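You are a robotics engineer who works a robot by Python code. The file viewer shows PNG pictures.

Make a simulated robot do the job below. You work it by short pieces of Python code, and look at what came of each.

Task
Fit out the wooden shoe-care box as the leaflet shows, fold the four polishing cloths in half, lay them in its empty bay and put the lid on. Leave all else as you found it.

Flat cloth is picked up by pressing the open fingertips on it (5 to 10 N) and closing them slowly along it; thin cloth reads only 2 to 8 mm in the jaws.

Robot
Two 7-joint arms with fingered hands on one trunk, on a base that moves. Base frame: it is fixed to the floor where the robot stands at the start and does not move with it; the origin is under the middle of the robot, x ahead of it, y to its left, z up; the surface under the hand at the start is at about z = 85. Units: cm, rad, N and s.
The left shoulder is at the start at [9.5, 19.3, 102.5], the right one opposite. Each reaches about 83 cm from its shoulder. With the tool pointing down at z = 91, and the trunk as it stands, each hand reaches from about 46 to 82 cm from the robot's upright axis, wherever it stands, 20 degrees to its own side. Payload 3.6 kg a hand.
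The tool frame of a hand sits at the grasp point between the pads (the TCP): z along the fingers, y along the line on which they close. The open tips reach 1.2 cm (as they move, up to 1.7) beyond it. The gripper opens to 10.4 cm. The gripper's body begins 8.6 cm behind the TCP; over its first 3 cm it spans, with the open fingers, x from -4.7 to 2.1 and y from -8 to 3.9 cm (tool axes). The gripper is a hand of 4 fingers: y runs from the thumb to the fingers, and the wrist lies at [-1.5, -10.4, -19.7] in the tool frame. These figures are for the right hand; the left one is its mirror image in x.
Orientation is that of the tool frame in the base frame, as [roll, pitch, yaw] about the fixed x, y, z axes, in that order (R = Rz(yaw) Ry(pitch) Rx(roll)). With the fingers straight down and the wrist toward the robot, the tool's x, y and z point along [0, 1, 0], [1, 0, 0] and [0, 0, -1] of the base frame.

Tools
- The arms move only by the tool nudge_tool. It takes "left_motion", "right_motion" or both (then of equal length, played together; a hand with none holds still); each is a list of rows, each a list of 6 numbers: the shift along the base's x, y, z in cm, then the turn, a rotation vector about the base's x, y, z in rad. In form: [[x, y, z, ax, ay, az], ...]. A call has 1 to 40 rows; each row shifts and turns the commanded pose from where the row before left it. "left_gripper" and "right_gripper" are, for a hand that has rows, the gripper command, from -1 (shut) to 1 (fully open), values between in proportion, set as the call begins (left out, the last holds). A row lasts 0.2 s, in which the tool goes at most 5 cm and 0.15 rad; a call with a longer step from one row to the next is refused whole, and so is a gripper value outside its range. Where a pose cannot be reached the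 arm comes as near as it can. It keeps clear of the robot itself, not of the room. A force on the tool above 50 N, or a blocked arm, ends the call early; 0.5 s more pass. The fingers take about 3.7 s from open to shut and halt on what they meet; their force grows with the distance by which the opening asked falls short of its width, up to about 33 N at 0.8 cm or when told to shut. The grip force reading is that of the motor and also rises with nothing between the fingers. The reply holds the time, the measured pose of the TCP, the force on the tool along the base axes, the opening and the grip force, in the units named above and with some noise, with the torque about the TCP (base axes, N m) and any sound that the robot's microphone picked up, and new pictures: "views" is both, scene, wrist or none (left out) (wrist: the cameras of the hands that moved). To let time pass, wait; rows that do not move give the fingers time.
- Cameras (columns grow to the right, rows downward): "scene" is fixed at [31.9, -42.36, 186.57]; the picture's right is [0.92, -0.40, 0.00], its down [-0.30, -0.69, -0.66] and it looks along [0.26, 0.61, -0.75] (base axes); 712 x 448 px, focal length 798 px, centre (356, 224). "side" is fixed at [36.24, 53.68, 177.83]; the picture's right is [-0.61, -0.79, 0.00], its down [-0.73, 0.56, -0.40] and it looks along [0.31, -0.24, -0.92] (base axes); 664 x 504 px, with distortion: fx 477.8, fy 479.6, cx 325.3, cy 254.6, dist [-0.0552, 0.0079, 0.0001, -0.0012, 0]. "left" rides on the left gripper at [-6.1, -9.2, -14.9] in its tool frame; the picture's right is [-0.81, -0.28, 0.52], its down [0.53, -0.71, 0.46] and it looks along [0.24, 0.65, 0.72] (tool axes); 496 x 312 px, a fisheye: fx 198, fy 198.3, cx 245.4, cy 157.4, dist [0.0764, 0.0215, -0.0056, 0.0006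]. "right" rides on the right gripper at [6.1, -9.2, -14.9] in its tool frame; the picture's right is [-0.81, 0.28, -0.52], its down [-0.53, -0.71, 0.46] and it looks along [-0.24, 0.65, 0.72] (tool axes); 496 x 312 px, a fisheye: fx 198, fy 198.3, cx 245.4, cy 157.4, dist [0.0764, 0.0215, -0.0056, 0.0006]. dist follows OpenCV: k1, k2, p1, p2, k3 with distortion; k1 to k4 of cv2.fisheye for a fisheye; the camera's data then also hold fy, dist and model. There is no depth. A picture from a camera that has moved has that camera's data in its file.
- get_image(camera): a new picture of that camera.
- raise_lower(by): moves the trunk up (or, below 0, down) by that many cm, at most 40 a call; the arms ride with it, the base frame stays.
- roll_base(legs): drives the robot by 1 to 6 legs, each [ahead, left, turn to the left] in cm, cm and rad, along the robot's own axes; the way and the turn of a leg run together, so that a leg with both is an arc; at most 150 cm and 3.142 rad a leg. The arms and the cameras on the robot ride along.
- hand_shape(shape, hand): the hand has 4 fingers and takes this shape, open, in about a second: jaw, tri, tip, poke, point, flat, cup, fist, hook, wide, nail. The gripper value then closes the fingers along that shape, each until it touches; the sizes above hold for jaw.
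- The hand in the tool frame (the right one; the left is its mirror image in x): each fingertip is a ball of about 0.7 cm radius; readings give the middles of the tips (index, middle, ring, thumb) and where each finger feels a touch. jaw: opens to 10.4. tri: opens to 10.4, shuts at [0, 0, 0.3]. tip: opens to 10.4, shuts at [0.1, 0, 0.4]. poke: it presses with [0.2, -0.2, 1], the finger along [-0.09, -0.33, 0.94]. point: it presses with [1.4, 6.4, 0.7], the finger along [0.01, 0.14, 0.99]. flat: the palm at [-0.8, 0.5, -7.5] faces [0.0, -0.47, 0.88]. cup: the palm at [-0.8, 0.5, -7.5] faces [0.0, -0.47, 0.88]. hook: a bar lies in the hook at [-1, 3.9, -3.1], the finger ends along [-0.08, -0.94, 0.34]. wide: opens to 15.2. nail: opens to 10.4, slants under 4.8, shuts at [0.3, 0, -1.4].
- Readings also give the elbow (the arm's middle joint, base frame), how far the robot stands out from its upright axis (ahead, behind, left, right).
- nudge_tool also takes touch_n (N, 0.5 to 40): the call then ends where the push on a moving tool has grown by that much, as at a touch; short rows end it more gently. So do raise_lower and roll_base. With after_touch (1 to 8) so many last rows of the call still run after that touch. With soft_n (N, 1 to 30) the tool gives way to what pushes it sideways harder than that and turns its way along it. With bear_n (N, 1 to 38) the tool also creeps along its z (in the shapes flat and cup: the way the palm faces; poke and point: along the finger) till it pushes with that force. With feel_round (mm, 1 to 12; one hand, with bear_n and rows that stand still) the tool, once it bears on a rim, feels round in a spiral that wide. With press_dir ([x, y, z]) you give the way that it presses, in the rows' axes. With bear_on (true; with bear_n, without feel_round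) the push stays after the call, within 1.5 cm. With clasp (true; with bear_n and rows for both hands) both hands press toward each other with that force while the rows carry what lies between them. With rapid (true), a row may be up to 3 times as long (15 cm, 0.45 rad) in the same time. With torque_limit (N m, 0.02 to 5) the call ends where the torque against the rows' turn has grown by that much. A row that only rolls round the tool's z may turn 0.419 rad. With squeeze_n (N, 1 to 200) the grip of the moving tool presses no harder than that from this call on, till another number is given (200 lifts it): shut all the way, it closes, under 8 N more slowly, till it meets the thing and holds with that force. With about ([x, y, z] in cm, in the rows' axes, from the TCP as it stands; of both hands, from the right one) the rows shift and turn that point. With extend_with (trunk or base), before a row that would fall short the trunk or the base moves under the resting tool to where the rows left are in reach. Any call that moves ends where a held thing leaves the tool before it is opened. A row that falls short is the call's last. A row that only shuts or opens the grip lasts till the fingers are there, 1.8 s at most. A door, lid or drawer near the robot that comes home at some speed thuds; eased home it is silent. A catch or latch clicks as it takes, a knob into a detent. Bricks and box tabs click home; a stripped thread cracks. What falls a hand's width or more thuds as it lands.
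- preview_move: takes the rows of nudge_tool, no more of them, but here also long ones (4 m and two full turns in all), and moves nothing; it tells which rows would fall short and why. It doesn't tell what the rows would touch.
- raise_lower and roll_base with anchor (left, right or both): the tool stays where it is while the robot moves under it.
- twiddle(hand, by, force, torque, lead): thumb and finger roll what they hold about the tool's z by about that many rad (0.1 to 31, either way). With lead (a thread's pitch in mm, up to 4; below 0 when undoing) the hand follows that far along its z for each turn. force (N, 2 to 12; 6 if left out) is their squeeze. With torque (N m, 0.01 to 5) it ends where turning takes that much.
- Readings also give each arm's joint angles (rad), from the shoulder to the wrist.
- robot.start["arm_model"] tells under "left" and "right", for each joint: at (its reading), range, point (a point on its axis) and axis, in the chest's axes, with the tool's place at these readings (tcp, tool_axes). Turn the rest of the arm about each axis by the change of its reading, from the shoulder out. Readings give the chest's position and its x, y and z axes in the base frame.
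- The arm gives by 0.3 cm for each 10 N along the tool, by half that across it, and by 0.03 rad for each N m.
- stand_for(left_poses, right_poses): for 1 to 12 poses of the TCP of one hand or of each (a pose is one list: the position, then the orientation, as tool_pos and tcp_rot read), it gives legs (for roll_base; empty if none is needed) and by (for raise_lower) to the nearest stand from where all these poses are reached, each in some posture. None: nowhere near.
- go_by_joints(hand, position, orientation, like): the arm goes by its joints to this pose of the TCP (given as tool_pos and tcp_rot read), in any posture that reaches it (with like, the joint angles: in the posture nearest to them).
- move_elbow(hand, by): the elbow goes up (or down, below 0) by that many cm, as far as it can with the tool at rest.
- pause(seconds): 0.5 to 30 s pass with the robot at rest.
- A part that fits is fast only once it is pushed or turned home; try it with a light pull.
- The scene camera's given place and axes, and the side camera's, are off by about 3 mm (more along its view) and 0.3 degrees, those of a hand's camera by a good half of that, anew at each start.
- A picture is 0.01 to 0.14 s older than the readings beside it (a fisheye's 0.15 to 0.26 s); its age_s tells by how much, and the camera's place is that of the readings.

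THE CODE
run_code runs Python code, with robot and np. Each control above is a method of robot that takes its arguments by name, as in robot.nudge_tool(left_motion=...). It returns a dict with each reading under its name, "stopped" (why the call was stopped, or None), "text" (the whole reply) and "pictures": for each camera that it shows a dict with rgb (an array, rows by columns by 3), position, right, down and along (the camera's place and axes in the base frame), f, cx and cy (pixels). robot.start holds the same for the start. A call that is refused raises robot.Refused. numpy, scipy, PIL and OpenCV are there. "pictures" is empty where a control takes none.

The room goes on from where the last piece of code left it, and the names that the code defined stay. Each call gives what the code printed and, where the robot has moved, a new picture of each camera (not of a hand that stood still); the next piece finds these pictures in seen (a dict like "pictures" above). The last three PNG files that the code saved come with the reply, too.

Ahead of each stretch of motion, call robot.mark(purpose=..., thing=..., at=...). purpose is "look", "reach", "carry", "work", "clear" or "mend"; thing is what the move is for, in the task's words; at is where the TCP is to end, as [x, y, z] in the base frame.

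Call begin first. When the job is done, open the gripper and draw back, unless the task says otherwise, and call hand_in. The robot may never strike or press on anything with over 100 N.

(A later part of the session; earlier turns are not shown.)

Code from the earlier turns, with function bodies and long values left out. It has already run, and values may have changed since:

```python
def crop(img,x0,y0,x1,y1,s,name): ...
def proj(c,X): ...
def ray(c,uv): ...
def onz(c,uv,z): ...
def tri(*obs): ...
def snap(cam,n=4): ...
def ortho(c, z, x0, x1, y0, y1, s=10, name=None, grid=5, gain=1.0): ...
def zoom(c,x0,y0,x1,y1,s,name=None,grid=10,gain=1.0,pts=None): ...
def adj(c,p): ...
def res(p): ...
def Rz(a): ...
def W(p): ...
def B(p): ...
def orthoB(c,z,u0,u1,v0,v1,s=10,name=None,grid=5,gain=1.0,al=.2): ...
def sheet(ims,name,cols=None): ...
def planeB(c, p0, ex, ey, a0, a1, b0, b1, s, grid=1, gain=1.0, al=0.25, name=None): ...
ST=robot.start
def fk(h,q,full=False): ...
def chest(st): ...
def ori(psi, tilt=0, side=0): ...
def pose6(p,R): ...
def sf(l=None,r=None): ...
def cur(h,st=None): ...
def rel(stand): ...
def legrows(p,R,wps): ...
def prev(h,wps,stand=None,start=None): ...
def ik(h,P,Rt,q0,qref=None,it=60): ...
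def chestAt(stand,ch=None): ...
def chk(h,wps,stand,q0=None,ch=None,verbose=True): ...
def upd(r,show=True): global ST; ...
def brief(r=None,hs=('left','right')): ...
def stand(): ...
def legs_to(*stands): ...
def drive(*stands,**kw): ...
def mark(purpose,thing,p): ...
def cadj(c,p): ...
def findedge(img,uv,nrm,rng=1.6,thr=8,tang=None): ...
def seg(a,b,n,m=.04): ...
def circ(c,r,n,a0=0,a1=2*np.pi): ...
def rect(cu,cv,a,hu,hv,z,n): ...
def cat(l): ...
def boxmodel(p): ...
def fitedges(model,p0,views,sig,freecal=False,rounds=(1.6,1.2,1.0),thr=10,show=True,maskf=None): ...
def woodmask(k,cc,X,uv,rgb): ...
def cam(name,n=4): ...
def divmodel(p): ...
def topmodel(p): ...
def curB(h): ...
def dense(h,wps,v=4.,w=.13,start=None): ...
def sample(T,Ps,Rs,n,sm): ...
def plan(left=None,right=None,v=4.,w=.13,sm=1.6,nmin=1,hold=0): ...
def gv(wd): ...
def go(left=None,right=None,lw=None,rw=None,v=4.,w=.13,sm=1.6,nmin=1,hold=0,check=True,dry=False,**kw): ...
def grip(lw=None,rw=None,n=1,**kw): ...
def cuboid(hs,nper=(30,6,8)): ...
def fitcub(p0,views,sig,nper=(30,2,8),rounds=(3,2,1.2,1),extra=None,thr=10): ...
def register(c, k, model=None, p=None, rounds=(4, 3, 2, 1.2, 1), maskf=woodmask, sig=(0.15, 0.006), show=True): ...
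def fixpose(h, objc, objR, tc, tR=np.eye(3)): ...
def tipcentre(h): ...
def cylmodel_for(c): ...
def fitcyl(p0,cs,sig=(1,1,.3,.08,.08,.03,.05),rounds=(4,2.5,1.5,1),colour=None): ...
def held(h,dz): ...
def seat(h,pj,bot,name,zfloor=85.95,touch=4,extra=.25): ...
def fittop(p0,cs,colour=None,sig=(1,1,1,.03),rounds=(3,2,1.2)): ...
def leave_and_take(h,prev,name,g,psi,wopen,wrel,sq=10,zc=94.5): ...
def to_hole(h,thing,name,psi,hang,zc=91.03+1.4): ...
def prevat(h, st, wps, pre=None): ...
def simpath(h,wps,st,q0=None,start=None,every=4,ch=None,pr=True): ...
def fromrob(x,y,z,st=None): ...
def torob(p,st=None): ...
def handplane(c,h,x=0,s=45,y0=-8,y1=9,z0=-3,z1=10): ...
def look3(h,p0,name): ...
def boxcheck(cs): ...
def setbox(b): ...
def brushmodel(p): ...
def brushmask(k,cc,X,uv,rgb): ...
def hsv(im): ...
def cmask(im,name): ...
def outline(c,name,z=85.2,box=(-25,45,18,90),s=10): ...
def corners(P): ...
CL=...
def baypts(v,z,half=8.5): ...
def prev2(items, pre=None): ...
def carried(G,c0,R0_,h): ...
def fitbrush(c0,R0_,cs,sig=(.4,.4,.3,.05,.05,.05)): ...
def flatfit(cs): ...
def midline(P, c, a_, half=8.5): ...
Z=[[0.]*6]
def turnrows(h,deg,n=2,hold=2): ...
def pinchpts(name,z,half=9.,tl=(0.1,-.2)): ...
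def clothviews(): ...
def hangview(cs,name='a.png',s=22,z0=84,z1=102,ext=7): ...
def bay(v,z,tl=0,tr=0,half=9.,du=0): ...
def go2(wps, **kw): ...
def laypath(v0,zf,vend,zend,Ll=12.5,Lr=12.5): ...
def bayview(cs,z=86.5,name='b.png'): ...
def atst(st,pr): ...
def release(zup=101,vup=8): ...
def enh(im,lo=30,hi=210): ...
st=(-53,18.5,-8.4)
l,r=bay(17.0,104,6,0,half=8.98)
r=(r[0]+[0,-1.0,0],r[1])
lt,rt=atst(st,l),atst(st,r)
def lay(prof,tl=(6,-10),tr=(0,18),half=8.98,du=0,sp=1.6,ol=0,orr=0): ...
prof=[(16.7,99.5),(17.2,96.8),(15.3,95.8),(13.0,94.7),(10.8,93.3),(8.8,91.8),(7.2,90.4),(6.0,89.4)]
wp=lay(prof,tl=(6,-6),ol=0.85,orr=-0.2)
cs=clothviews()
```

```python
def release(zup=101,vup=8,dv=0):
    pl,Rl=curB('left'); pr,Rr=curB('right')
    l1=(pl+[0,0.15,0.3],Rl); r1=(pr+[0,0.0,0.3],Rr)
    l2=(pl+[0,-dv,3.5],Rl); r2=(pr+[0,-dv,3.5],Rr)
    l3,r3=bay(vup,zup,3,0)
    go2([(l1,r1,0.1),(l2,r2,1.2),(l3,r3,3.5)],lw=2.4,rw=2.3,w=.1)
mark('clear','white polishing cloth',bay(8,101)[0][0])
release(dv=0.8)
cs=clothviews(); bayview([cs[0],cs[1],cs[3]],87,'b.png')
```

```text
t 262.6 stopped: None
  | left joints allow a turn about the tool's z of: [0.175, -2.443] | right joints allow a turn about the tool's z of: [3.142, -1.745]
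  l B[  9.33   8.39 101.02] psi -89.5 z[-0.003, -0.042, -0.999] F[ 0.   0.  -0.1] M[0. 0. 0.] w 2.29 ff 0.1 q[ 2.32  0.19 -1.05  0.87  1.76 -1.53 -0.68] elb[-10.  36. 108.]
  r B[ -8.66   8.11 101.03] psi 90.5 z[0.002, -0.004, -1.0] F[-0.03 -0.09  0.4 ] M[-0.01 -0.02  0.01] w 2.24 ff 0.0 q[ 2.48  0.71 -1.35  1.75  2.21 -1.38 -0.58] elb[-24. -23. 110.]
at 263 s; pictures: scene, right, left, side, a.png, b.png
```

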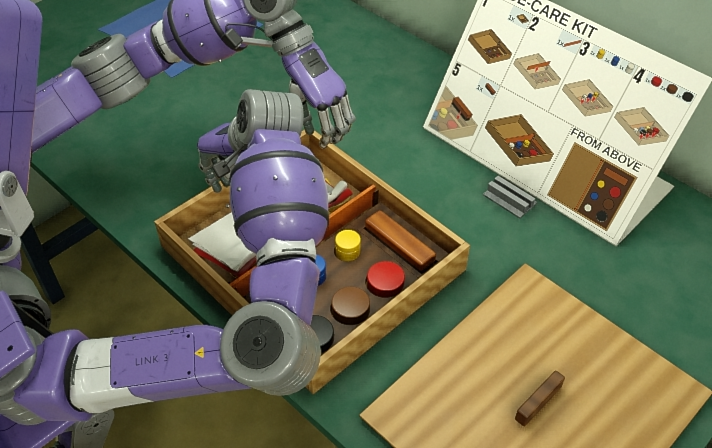

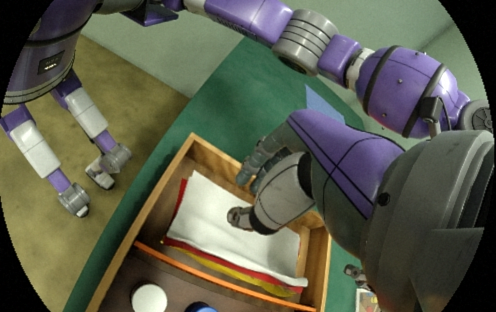

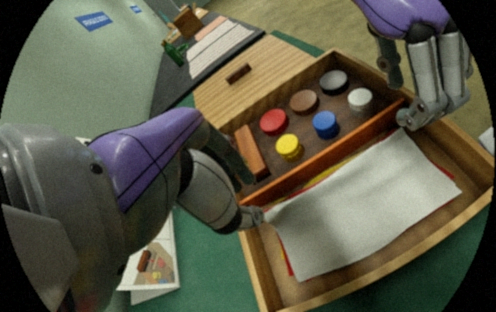

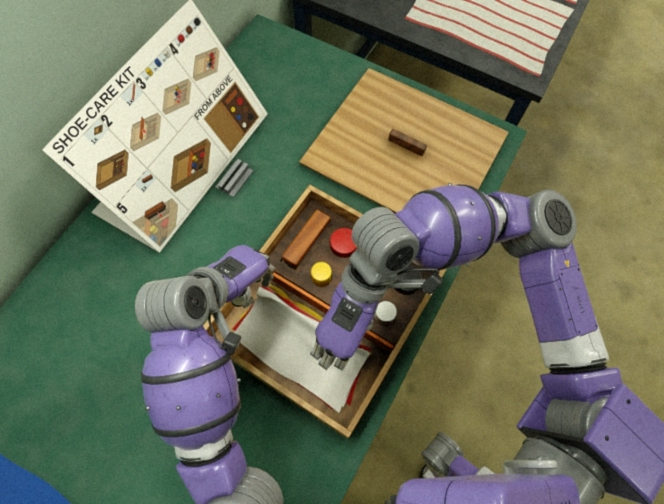

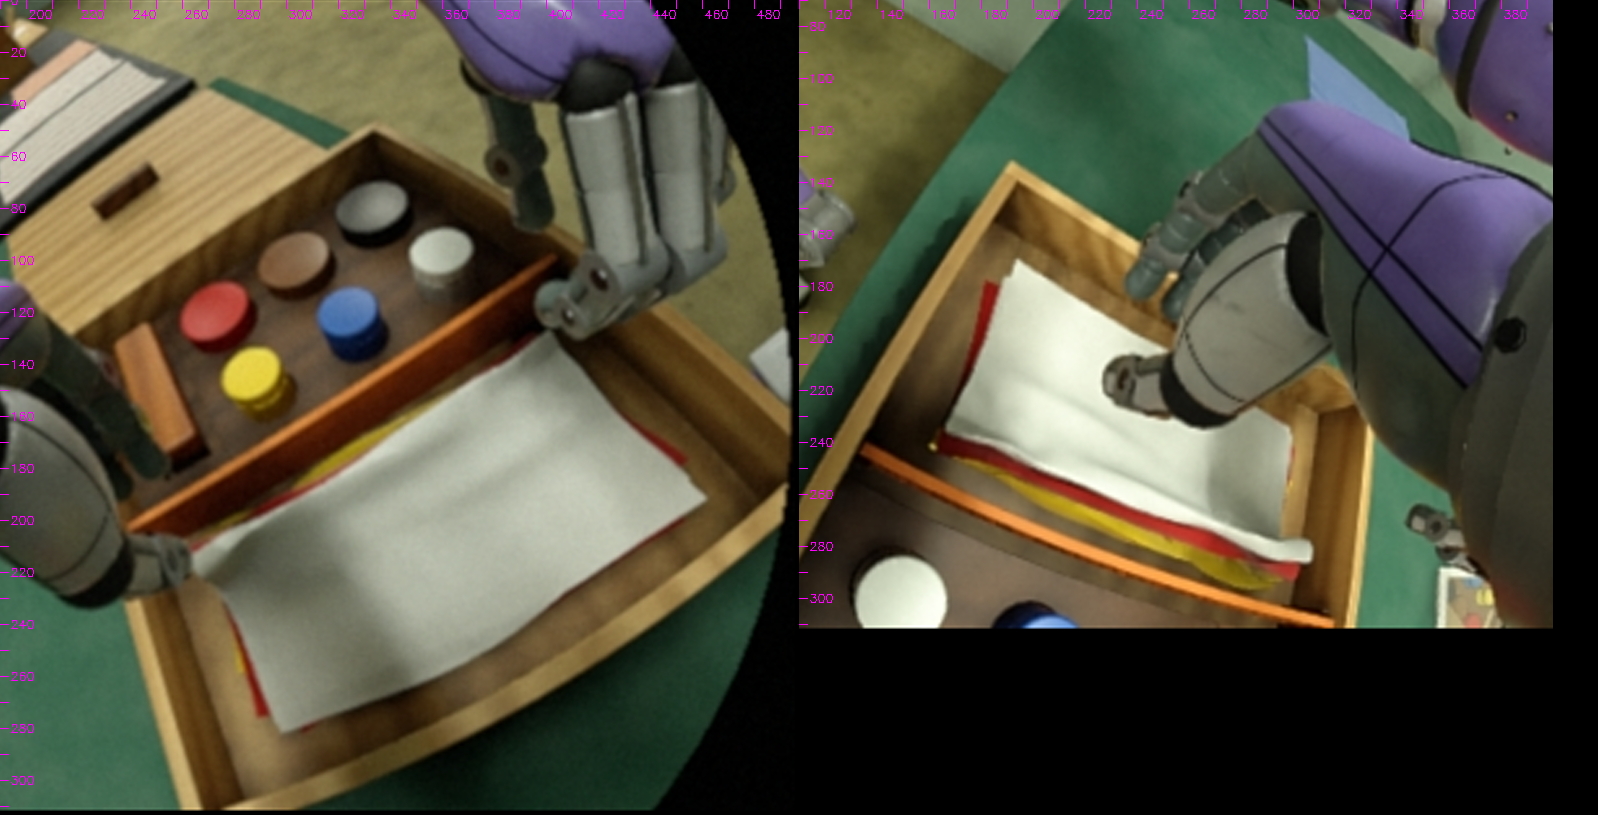

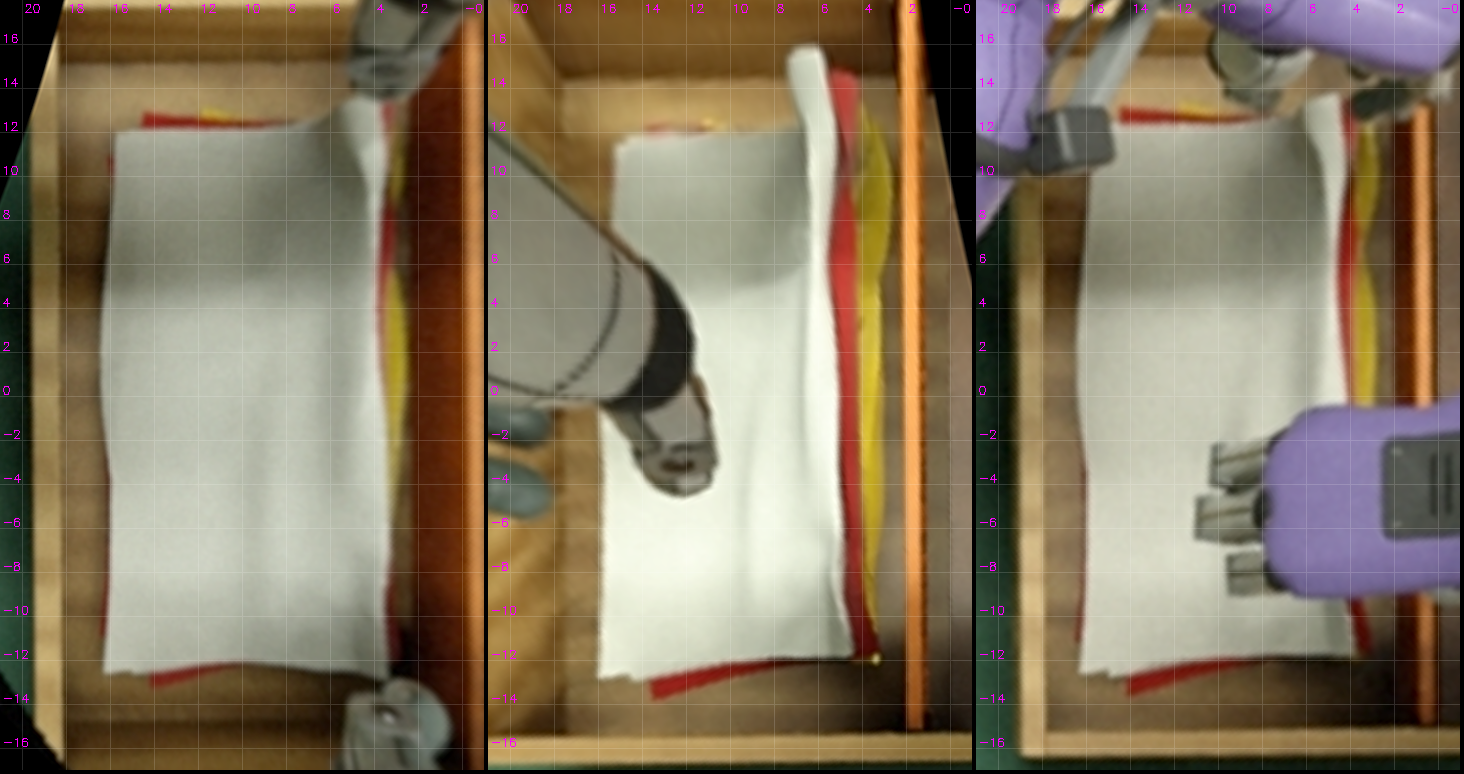

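```python
cs=[cam('left',8),cam('right',8),cam('scene',8),cam('side',8)]
sheet([zoom(cs[1],255,250,315,305,9,gain=1.2),zoom(cs[3],240,270,300,325,9,gain=1.2),zoom(cs[2],315,165,365,215,10,gain=1.2),zoom(cs[1],150,215,210,265,9,gain=1.2),zoom(cs[0],370,115,425,165,9,gain=1.2),zoom(cs[2],205,235,265,285,9,gain=1.2)],'c.png',2)
```

```text
at 263 s; pictures: c.png
```

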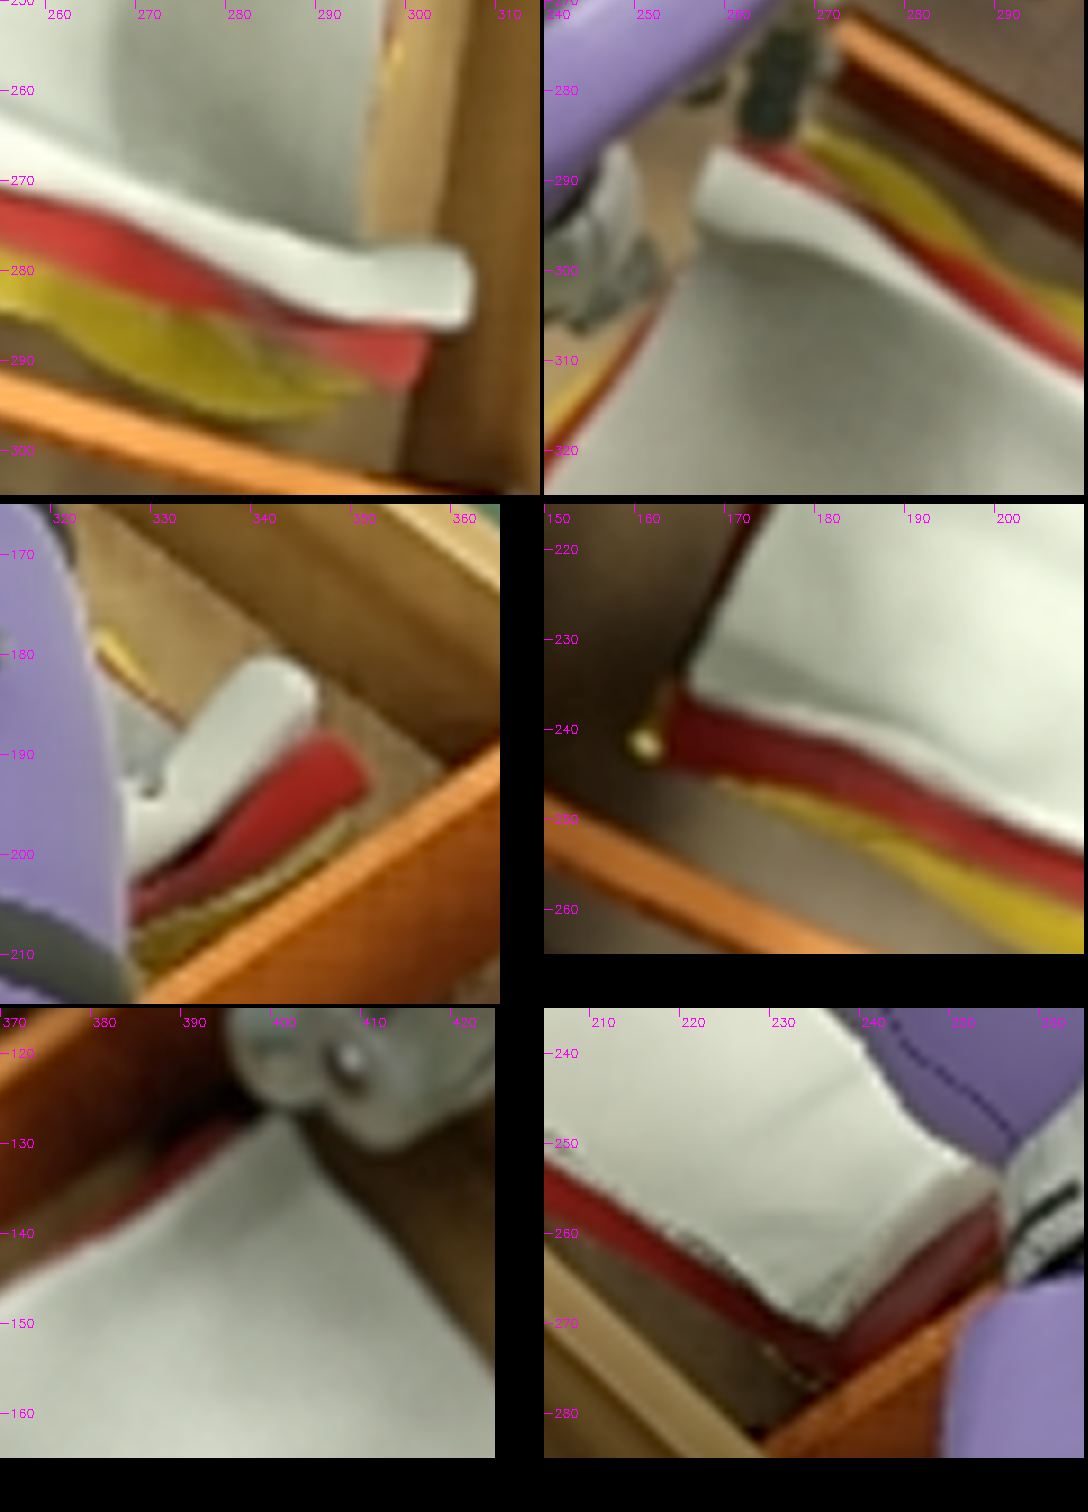

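```python
for nm,obs in [('white far',[(cs[1],(307.5,282)),(cs[3],(257.5,290)),(cs[2],(344,181.5))]),('red far',[(cs[1],(300,293)),(cs[2],(352,194))]),('white near',[(cs[1],(166,235.5)),(cs[0],(401,127)),(cs[2],(237,271))])]:
    X,e=tri(*obs); print(nm,B(X).round(2),e)
P,A=outline(cs[2],'blue',box=(0,45,45,90)); print(A,corners(P))
nm='blue'
for st in [(-36,56,-15),(-35.5,57,-18),(-36,58,-15)]:
    l,r=pinchpts(nm,86.3); l2,r2=pinchpts(nm,100,tl=(7,0))
    print(nm,st); prev2([(st,l2,r2),(st,l,r)])
    chk('left',[l2,l],st); chk('right',[r2,r],st)
```

```text
white far [12.81  5.92 89.8 ] [array([-0.5,  0.2]), array([-0.3, -0.4]), array([-0.6, -0.2])]
red far [13.03  3.98 88.19] [array([-0.7,  0.2]), array([ 0.1, -0.7])]
white near [-11.83   4.09  88.35] [array([-0.1,  0.9]), array([-1.4,  0.4]), array([-2. , -0.2])]
92.545 [[11.1 73.1]
 [25.7 78.1]
 [25.8 78.4]
 [ 8.4 79.4]]
blue (-36, 56, -15)
   every row is in reach
[ 31.28  68.28 100.  ] q [ 2.25  0.76 -0.93  0.87  1.85 -1.73 -0.99] err 0.0 elbow [  6.  85. 105.]
[31.28 68.28 86.3 ] q [ 1.98  0.84 -0.98  1.07  1.79 -1.53 -1.03] err 0.0 elbow [ 5. 87. 99.]
[ 13.32  67.02 100.  ] q [ 2.51 -0.16 -1.39  1.04  2.15 -1.31 -0.65] err 0.0 elbow [ -2.  35. 112.]
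[13.32 67.02 86.3 ] q [ 2.28 -0.1  -1.55  1.23  2.01 -1.07 -0.66] err 0.0 elbow [ -1.  33. 105.]
blue (-35.5, 57, -18)
   every row is in reach
[ 31.28  68.28 100.  ] q [ 2.21  0.86 -0.9   0.99  1.87 -1.71 -0.92] err 0.0 elbow [  7.  87. 104.]
[31.28 68.28 86.3 ] q [ 1.94  0.93 -0.95  1.17  1.81 -1.51 -0.98] err 0.0 elbow [ 6. 89. 99.]
[ 13.32  67.02 100.  ] q [ 2.51 -0.2  -1.38  1.02  2.16 -1.32 -0.68] err 0.0 elbow [ -3.  36. 112.]
[13.32 67.02 86.3 ] q [ 2.28 -0.14 -1.55  1.21  2.03 -1.08 -0.69] err 0.0 elbow [ -1.  33. 105.]
blue (-36, 58, -15)
   every row is in reach
[ 31.28  68.28 100.  ] q [ 2.24  0.74 -0.93  0.9   1.85 -1.7  -0.95] err 0.0 elbow [  7.  86. 105.]
[31.28 68.28 86.3 ] q [ 1.98  0.81 -0.99  1.09  1.78 -1.51 -0.99] err 0.0 elbow [ 6. 88. 99.]
[ 13.32  67.02 100.  ] q [ 2.5  -0.1  -1.39  1.1   2.15 -1.31 -0.65] err 0.0 elbow [ -2.  35. 112.]
[13.32 67.02 86.3 ] q [ 2.28 -0.04 -1.55  1.28  2.01 -1.08 -0.67] err 0.0 elbow [ -1.  33. 105.]
at 263 s; pictures: scene, side
```

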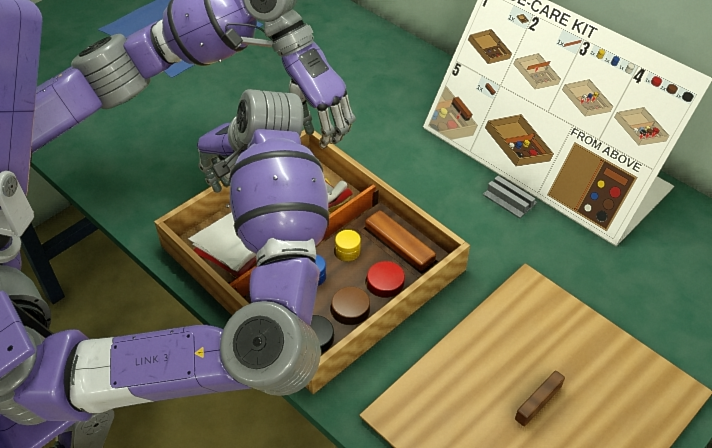

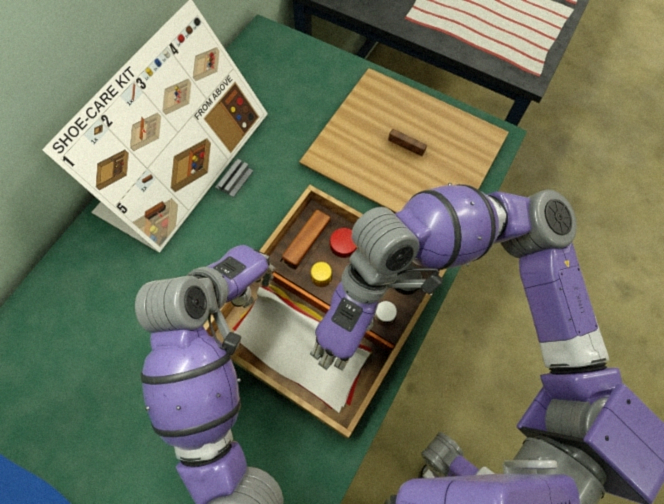

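```python
TL=(0.7,0.6)
l,r=pinchpts('blue',86.7,tl=TL)
mark('reach','blue polishing cloth',l[0])
drive((-36,57,-16))
l1,r1=pinchpts('blue',93,tl=TL); l2,r2=pinchpts('blue',89.5,tl=TL)
go2([(l1,r1,4),(l2,r2,2.5)],lw=7.3,rw=7.3)
cs=clothviews()
sheet([orthoB(c,85.2,6,39,51,84,16,grid=2,al=.15,gain=1.2) for c in cs[:3]],'b.png',3)
```

```text
t 266.8 stopped: None
  l B[ 23.34  37.64 101.  ] psi -96.9 z[-0.008, -0.041, -0.999] F[-0.25  0.19 -0.1 ] M[-0.05 -0.01  0.02] w 2.29 ff 0.0 q[ 2.32  0.19 -1.05  0.87  1.76 -1.53 -0.68] elb[  8.  67. 108.]
  r B[  5.49  39.75 101.01] psi 83.0 z[0.002, -0.004, -1.0] F[0.22 0.03 0.4 ] M[-0.04  0.03  0.03] w 2.24 ff 0.0 q[ 2.48  0.71 -1.34  1.75  2.21 -1.38 -0.58] elb[-14.  11. 110.]
  stand [-36.94  56.53 -15.87] chest [12.59, 77.26, 103.99] [68.0, 29.0, 31.0, 44.0]
t 269.6 stopped: None
  | left joints allow a turn about the tool's z of: [0.524, -2.269] | right joints allow a turn about the tool's z of: [2.094, -0.349]
  l B[31.29 68.3  89.53] psi -85.9 z[-0.001, -0.016, -1.0] F[-0.38 -0.18  0.  ] M[ 0.02 -0.06  0.03] w 7.44 ff 0.1 q[ 2.04  0.82 -0.97  1.02  1.8  -1.58 -1.02] elb[  5.  87. 101.]
  r B[13.33 67.07 89.45] psi 94.0 z[-0.004, 0.006, -1.0] F[-0.03 -0.09  0.5 ] M[-0.03 -0.01  0.01] w 7.23 ff 0.0 q[ 2.34 -0.12 -1.54  1.17  2.1  -1.11 -0.7 ] elb[ -2.  34. 107.]
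at 270 s; pictures: scene, right, left, side, a.png, b.png
```

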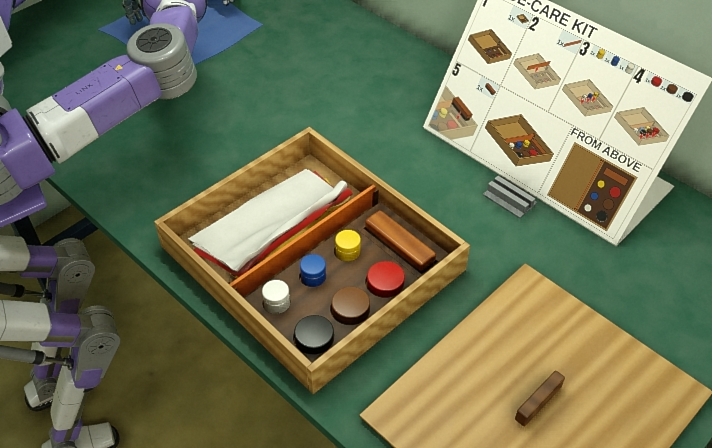

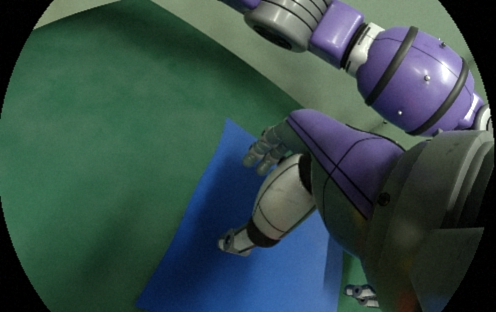

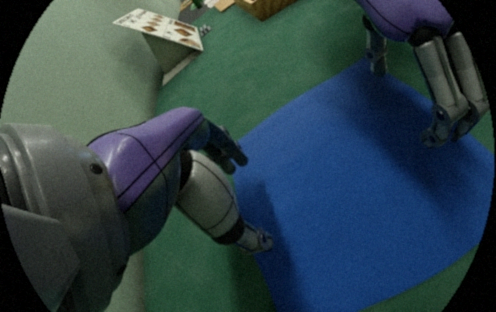

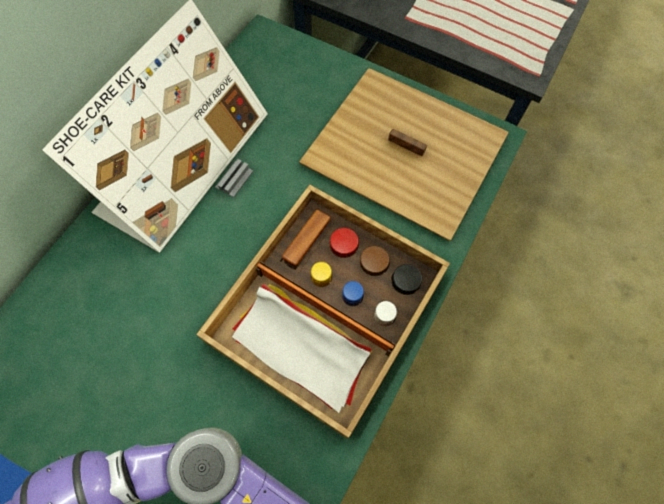

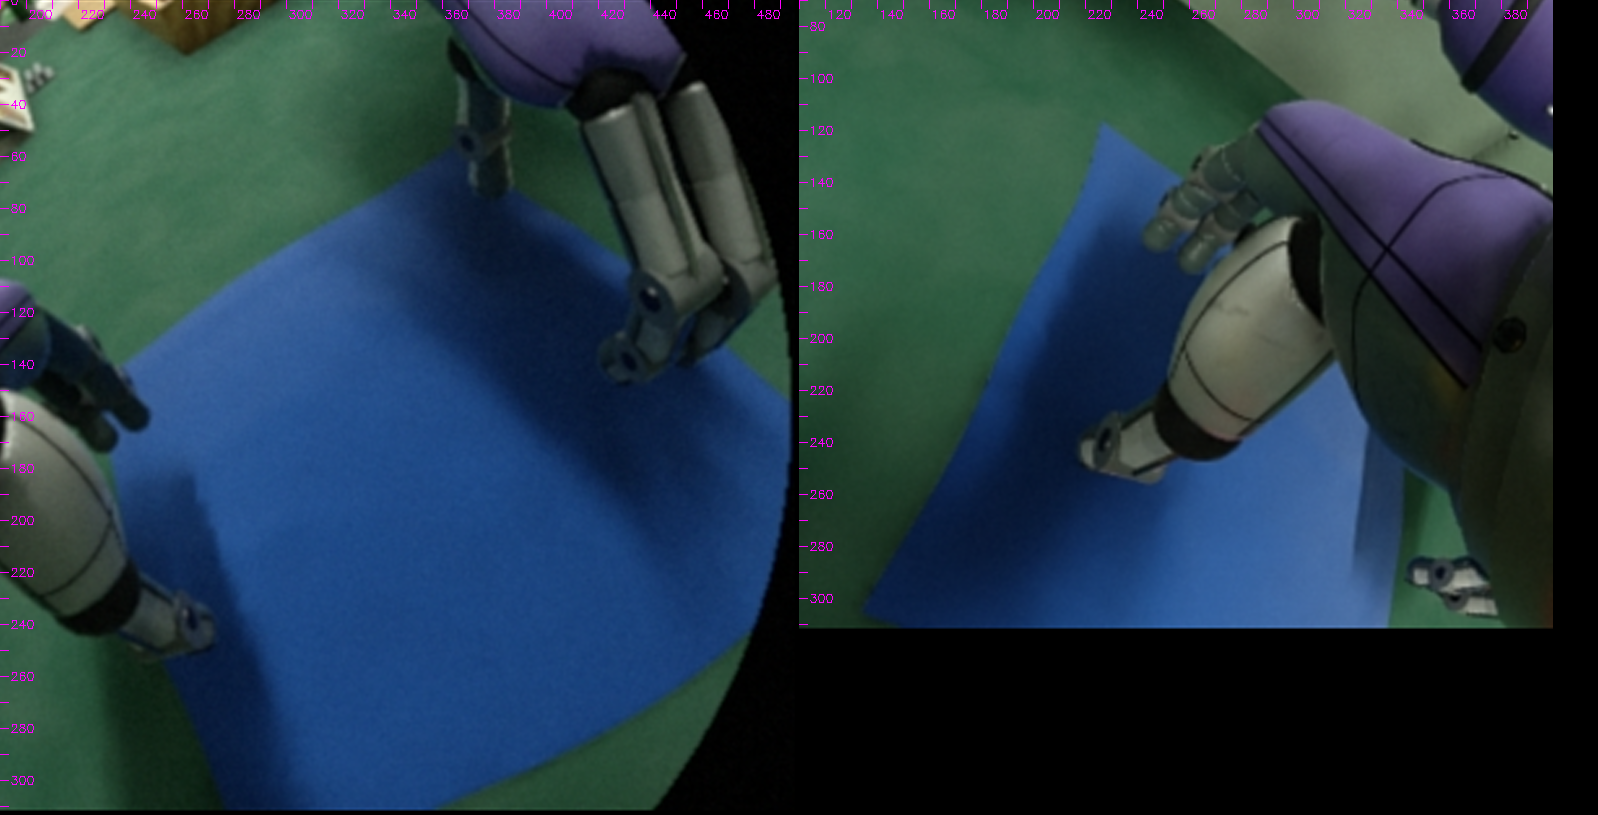

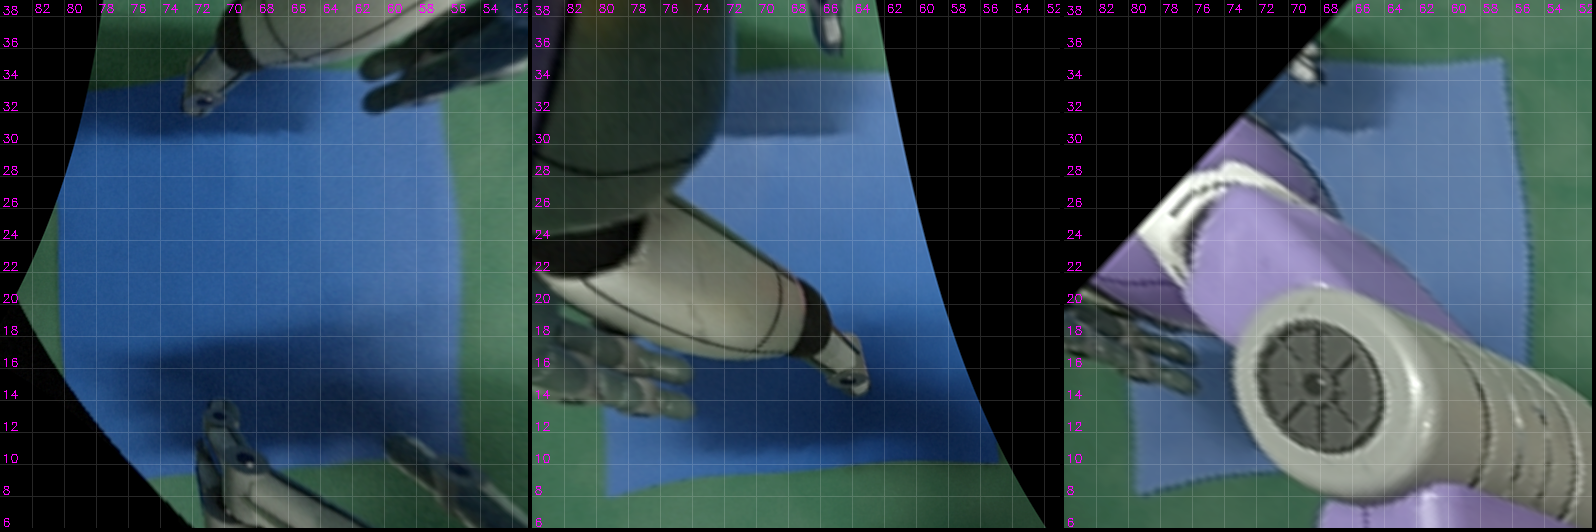

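```python
CL['blue']=((22.1,67.85),3.9)
l,r=pinchpts('blue',86.7,tl=(0.7,0.9))
go2([(l,r,1.5)])
mark('work','blue polishing cloth',l[0])
r_=robot.nudge_tool(left_motion=Z*3,right_motion=Z*3,bear_n=7,squeeze_n=7); upd(r_,False); brief(r_)
r_=robot.nudge_tool(left_motion=Z*7,right_motion=Z*7,left_gripper=gv(4.2),right_gripper=gv(4.2),bear_n=7,squeeze_n=7); upd(r_,False); brief(r_)
cs=clothviews()
sheet([orthoB(c,85.3,6,39,51,84,22,grid=2,al=.15,gain=1.4) for c in cs[:2]],'b.png',2)
for h in('left','right'):
    p,R=cur(h); print(h,B(p+np.array(ST[h+'_fingertips'])@R.T).round(2).tolist())
```

```text
t 270.8 stopped: None
  | left joints allow a turn about the tool's z of: [0.524, -3.665] | right joints allow a turn about the tool's z of: [1.92, -0.524]
  l B[31.08 68.49 86.66] psi -86.0 z[0.006, -0.008, -1.0] F[0.  0.  0.1] M[ 0.01 -0.    0.01] w 7.44 ff 0.0 q[ 1.97  0.84 -0.96  1.06  1.79 -1.53 -1.04] elb[ 5. 87. 99.]
  r B[13.09 67.2  86.74] psi 94.0 z[0.003, 0.014, -1.0] F[-0.16 -0.16  0.3 ] M[-0.   -0.03  0.  ] w 7.23 ff 0.1 q[ 2.29 -0.11 -1.57  1.21  2.05 -1.06 -0.7 ] elb[ -2.  33. 105.]
t 271.9 stopped: None
  | left_mean force: [-0.09, 0.06, 2.91] | right_mean force: [0.12, 0.03, 2.59] | left joints allow a turn about the tool's z of: [0.524, -2.269] | right joints allow a turn about the tool's z of: [1.92, -0.524]
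  l B[31.08 68.45 86.23] psi -85.9 z[0.01, -0.012, -1.0] F[-0.03  0.22  5.9 ] M[ 0.02 -0.04  0.02] w 7.41 ff 0.1 q[ 1.96  0.85 -0.96  1.07  1.79 -1.52 -1.04] elb[ 5. 87. 99.]
  r B[13.03 67.25 86.21] psi 94.0 z[0.003, 0.014, -1.0] F[ 0.75 -0.27  7.  ] M[-0.24 -0.06  0.02] w 7.23 ff 0.0 q[ 2.28 -0.11 -1.57  1.21  2.04 -1.05 -0.7 ] elb[ -2.  33. 105.]
t 274.4 stopped: None
  | left_mean force: [0.19, -0.21, 6.98] | left_touch: [-, -, -, [-0.44, -2.77, 1.26]] | right_mean force: [1.53, -3.44, 7.26] | left joints allow a turn about the tool's z of: [0.524, -2.269] | right joints allow a turn about the tool's z of: [1.92, -0.524]
  l B[31.09 68.29 86.26] psi -85.9 z[0.01, -0.013, -1.0] F[ 0.6  -1.91  8.5 ] M[-0.03 -0.01  0.03] w 3.25 ff 0.8 q[ 1.96  0.84 -0.96  1.06  1.79 -1.52 -1.04] elb[ 5. 87. 99.]
  r B[13.09 67.1  86.26] psi 94.0 z[0.001, 0.013, -1.0] F[ 0.5  -1.88  6.8 ] M[-0.3  -0.01  0.03] w 3.82 ff 0.8 q[ 2.28 -0.11 -1.57  1.2   2.05 -1.06 -0.7 ] elb[ -2.  33. 105.]
left [[30.66, 66.14, 85.94], [32.37, 66.02, 85.91], [33.89, 66.95, 86.31], [30.96, 70.81, 85.93]]
right [[12.37, 69.32, 86.02], [14.01, 69.65, 85.93], [15.6, 69.23, 86.32], [13.38, 64.16, 85.99]]
at 274 s; pictures: scene, right, left, side, a.png, b.png
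```

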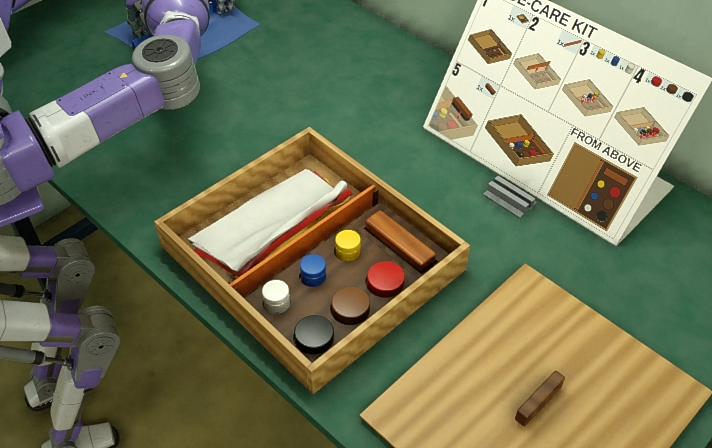

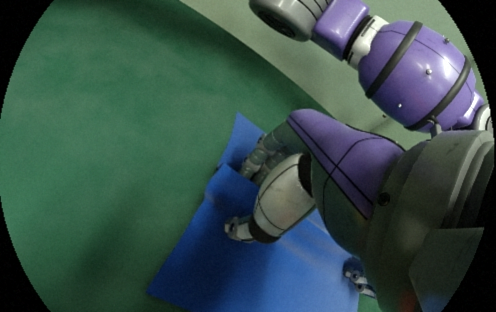

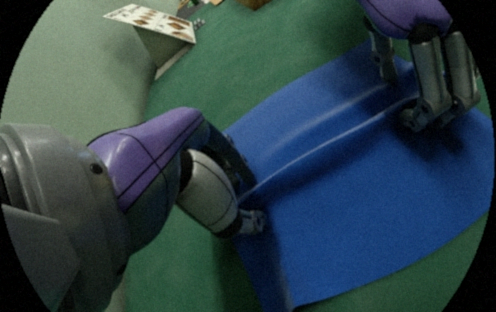

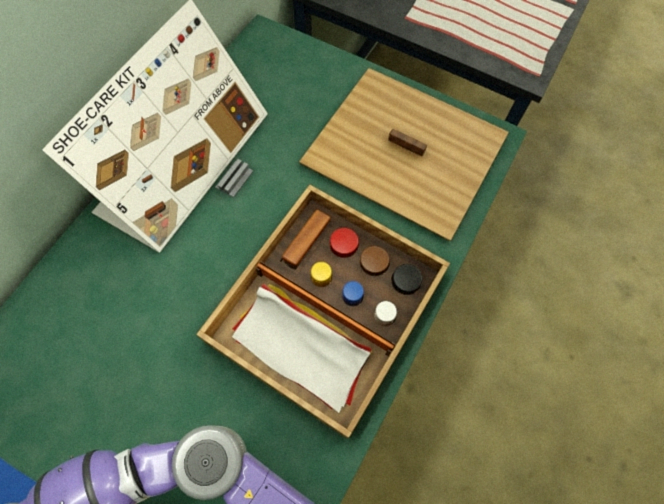

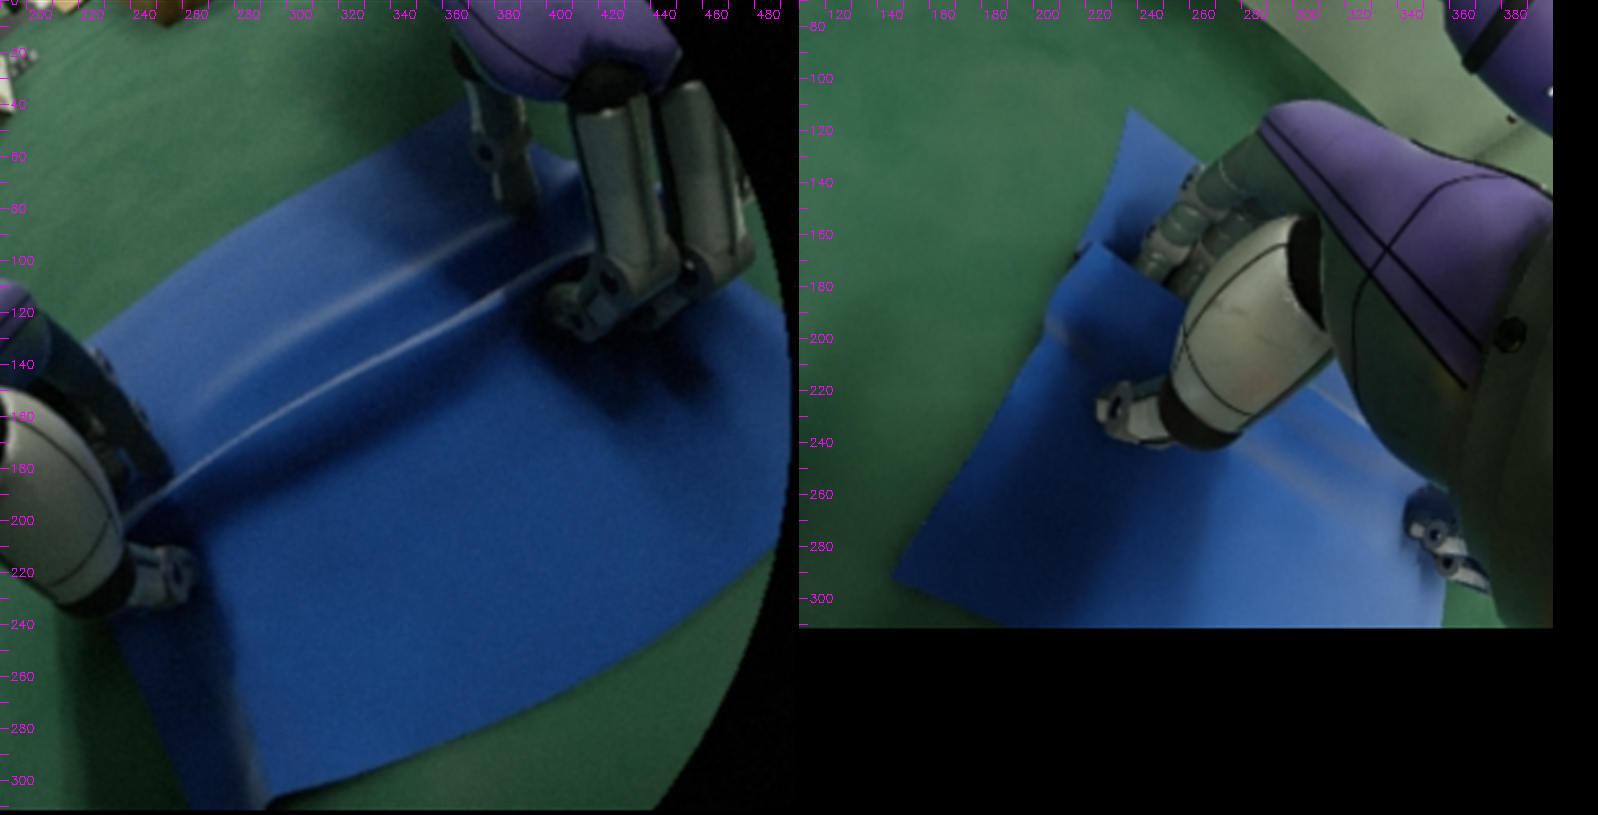

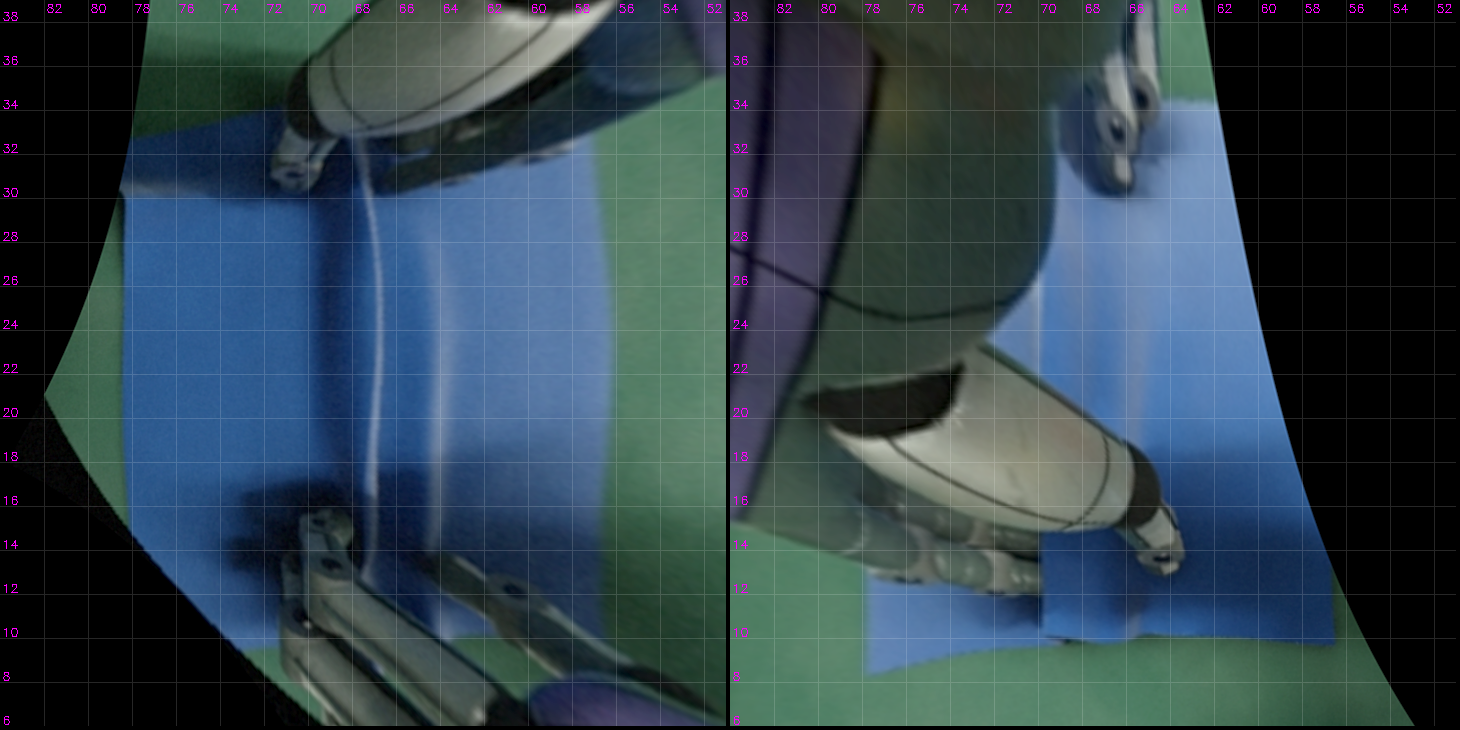

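```python
r_=robot.nudge_tool(left_motion=Z*9,right_motion=Z*9,left_gripper=-1,right_gripper=-1,bear_n=7,squeeze_n=7); upd(r_,False); brief(r_)
cs=clothviews()
sheet([orthoB(c,85.3,6,39,51,84,22,grid=2,al=.15,gain=1.4) for c in cs[:2]],'b.png',2)
sheet([zoom(cs[1],185,140,285,250,7,gain=1.6),zoom(cs[0],210,130,320,240,7,gain=1.6)],'c.png',2)
for h in('left','right'):
    p,R=cur(h); print(h,B(p+np.array(ST[h+'_fingertips'])@R.T).round(2).tolist())
```

```text
t 276.7 stopped: None
  | left_mean force: [1.6, -3.84, 7.04] | right_mean force: [1.52, -2.89, 6.41] | left joints allow a turn about the tool's z of: [0.524, -2.269] | right joints allow a turn about the tool's z of: [1.92, -0.524]
  l B[31.09 68.23 86.25] psi -86.1 z[0.008, -0.019, -1.0] F[ 0.24 -4.12  6.4 ] M[-0.15  0.03  0.04] w 1.09 ff 6.8 q[ 1.96  0.84 -0.96  1.06  1.79 -1.52 -1.04] elb[ 5. 87. 99.]
  r B[13.07 67.2  86.15] psi 94.0 z[0.001, 0.02, -1.0] F[0.73 0.27 5.3 ] M[-0.02 -0.03  0.  ] w 1.82 ff 7.2 q[ 2.28 -0.11 -1.57  1.21  2.05 -1.05 -0.7 ] elb[ -2.  33. 105.]
left [[30.61, 67.2, 85.81], [32.2, 67.3, 85.98], [33.84, 67.85, 86.18], [30.98, 68.83, 86.22]]
right [[12.4, 68.22, 85.9], [14.15, 68.66, 85.89], [15.7, 68.54, 86.21], [12.99, 66.17, 85.91]]
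at 277 s; pictures: scene, right, left, side, a.png, b.png, c.png
```

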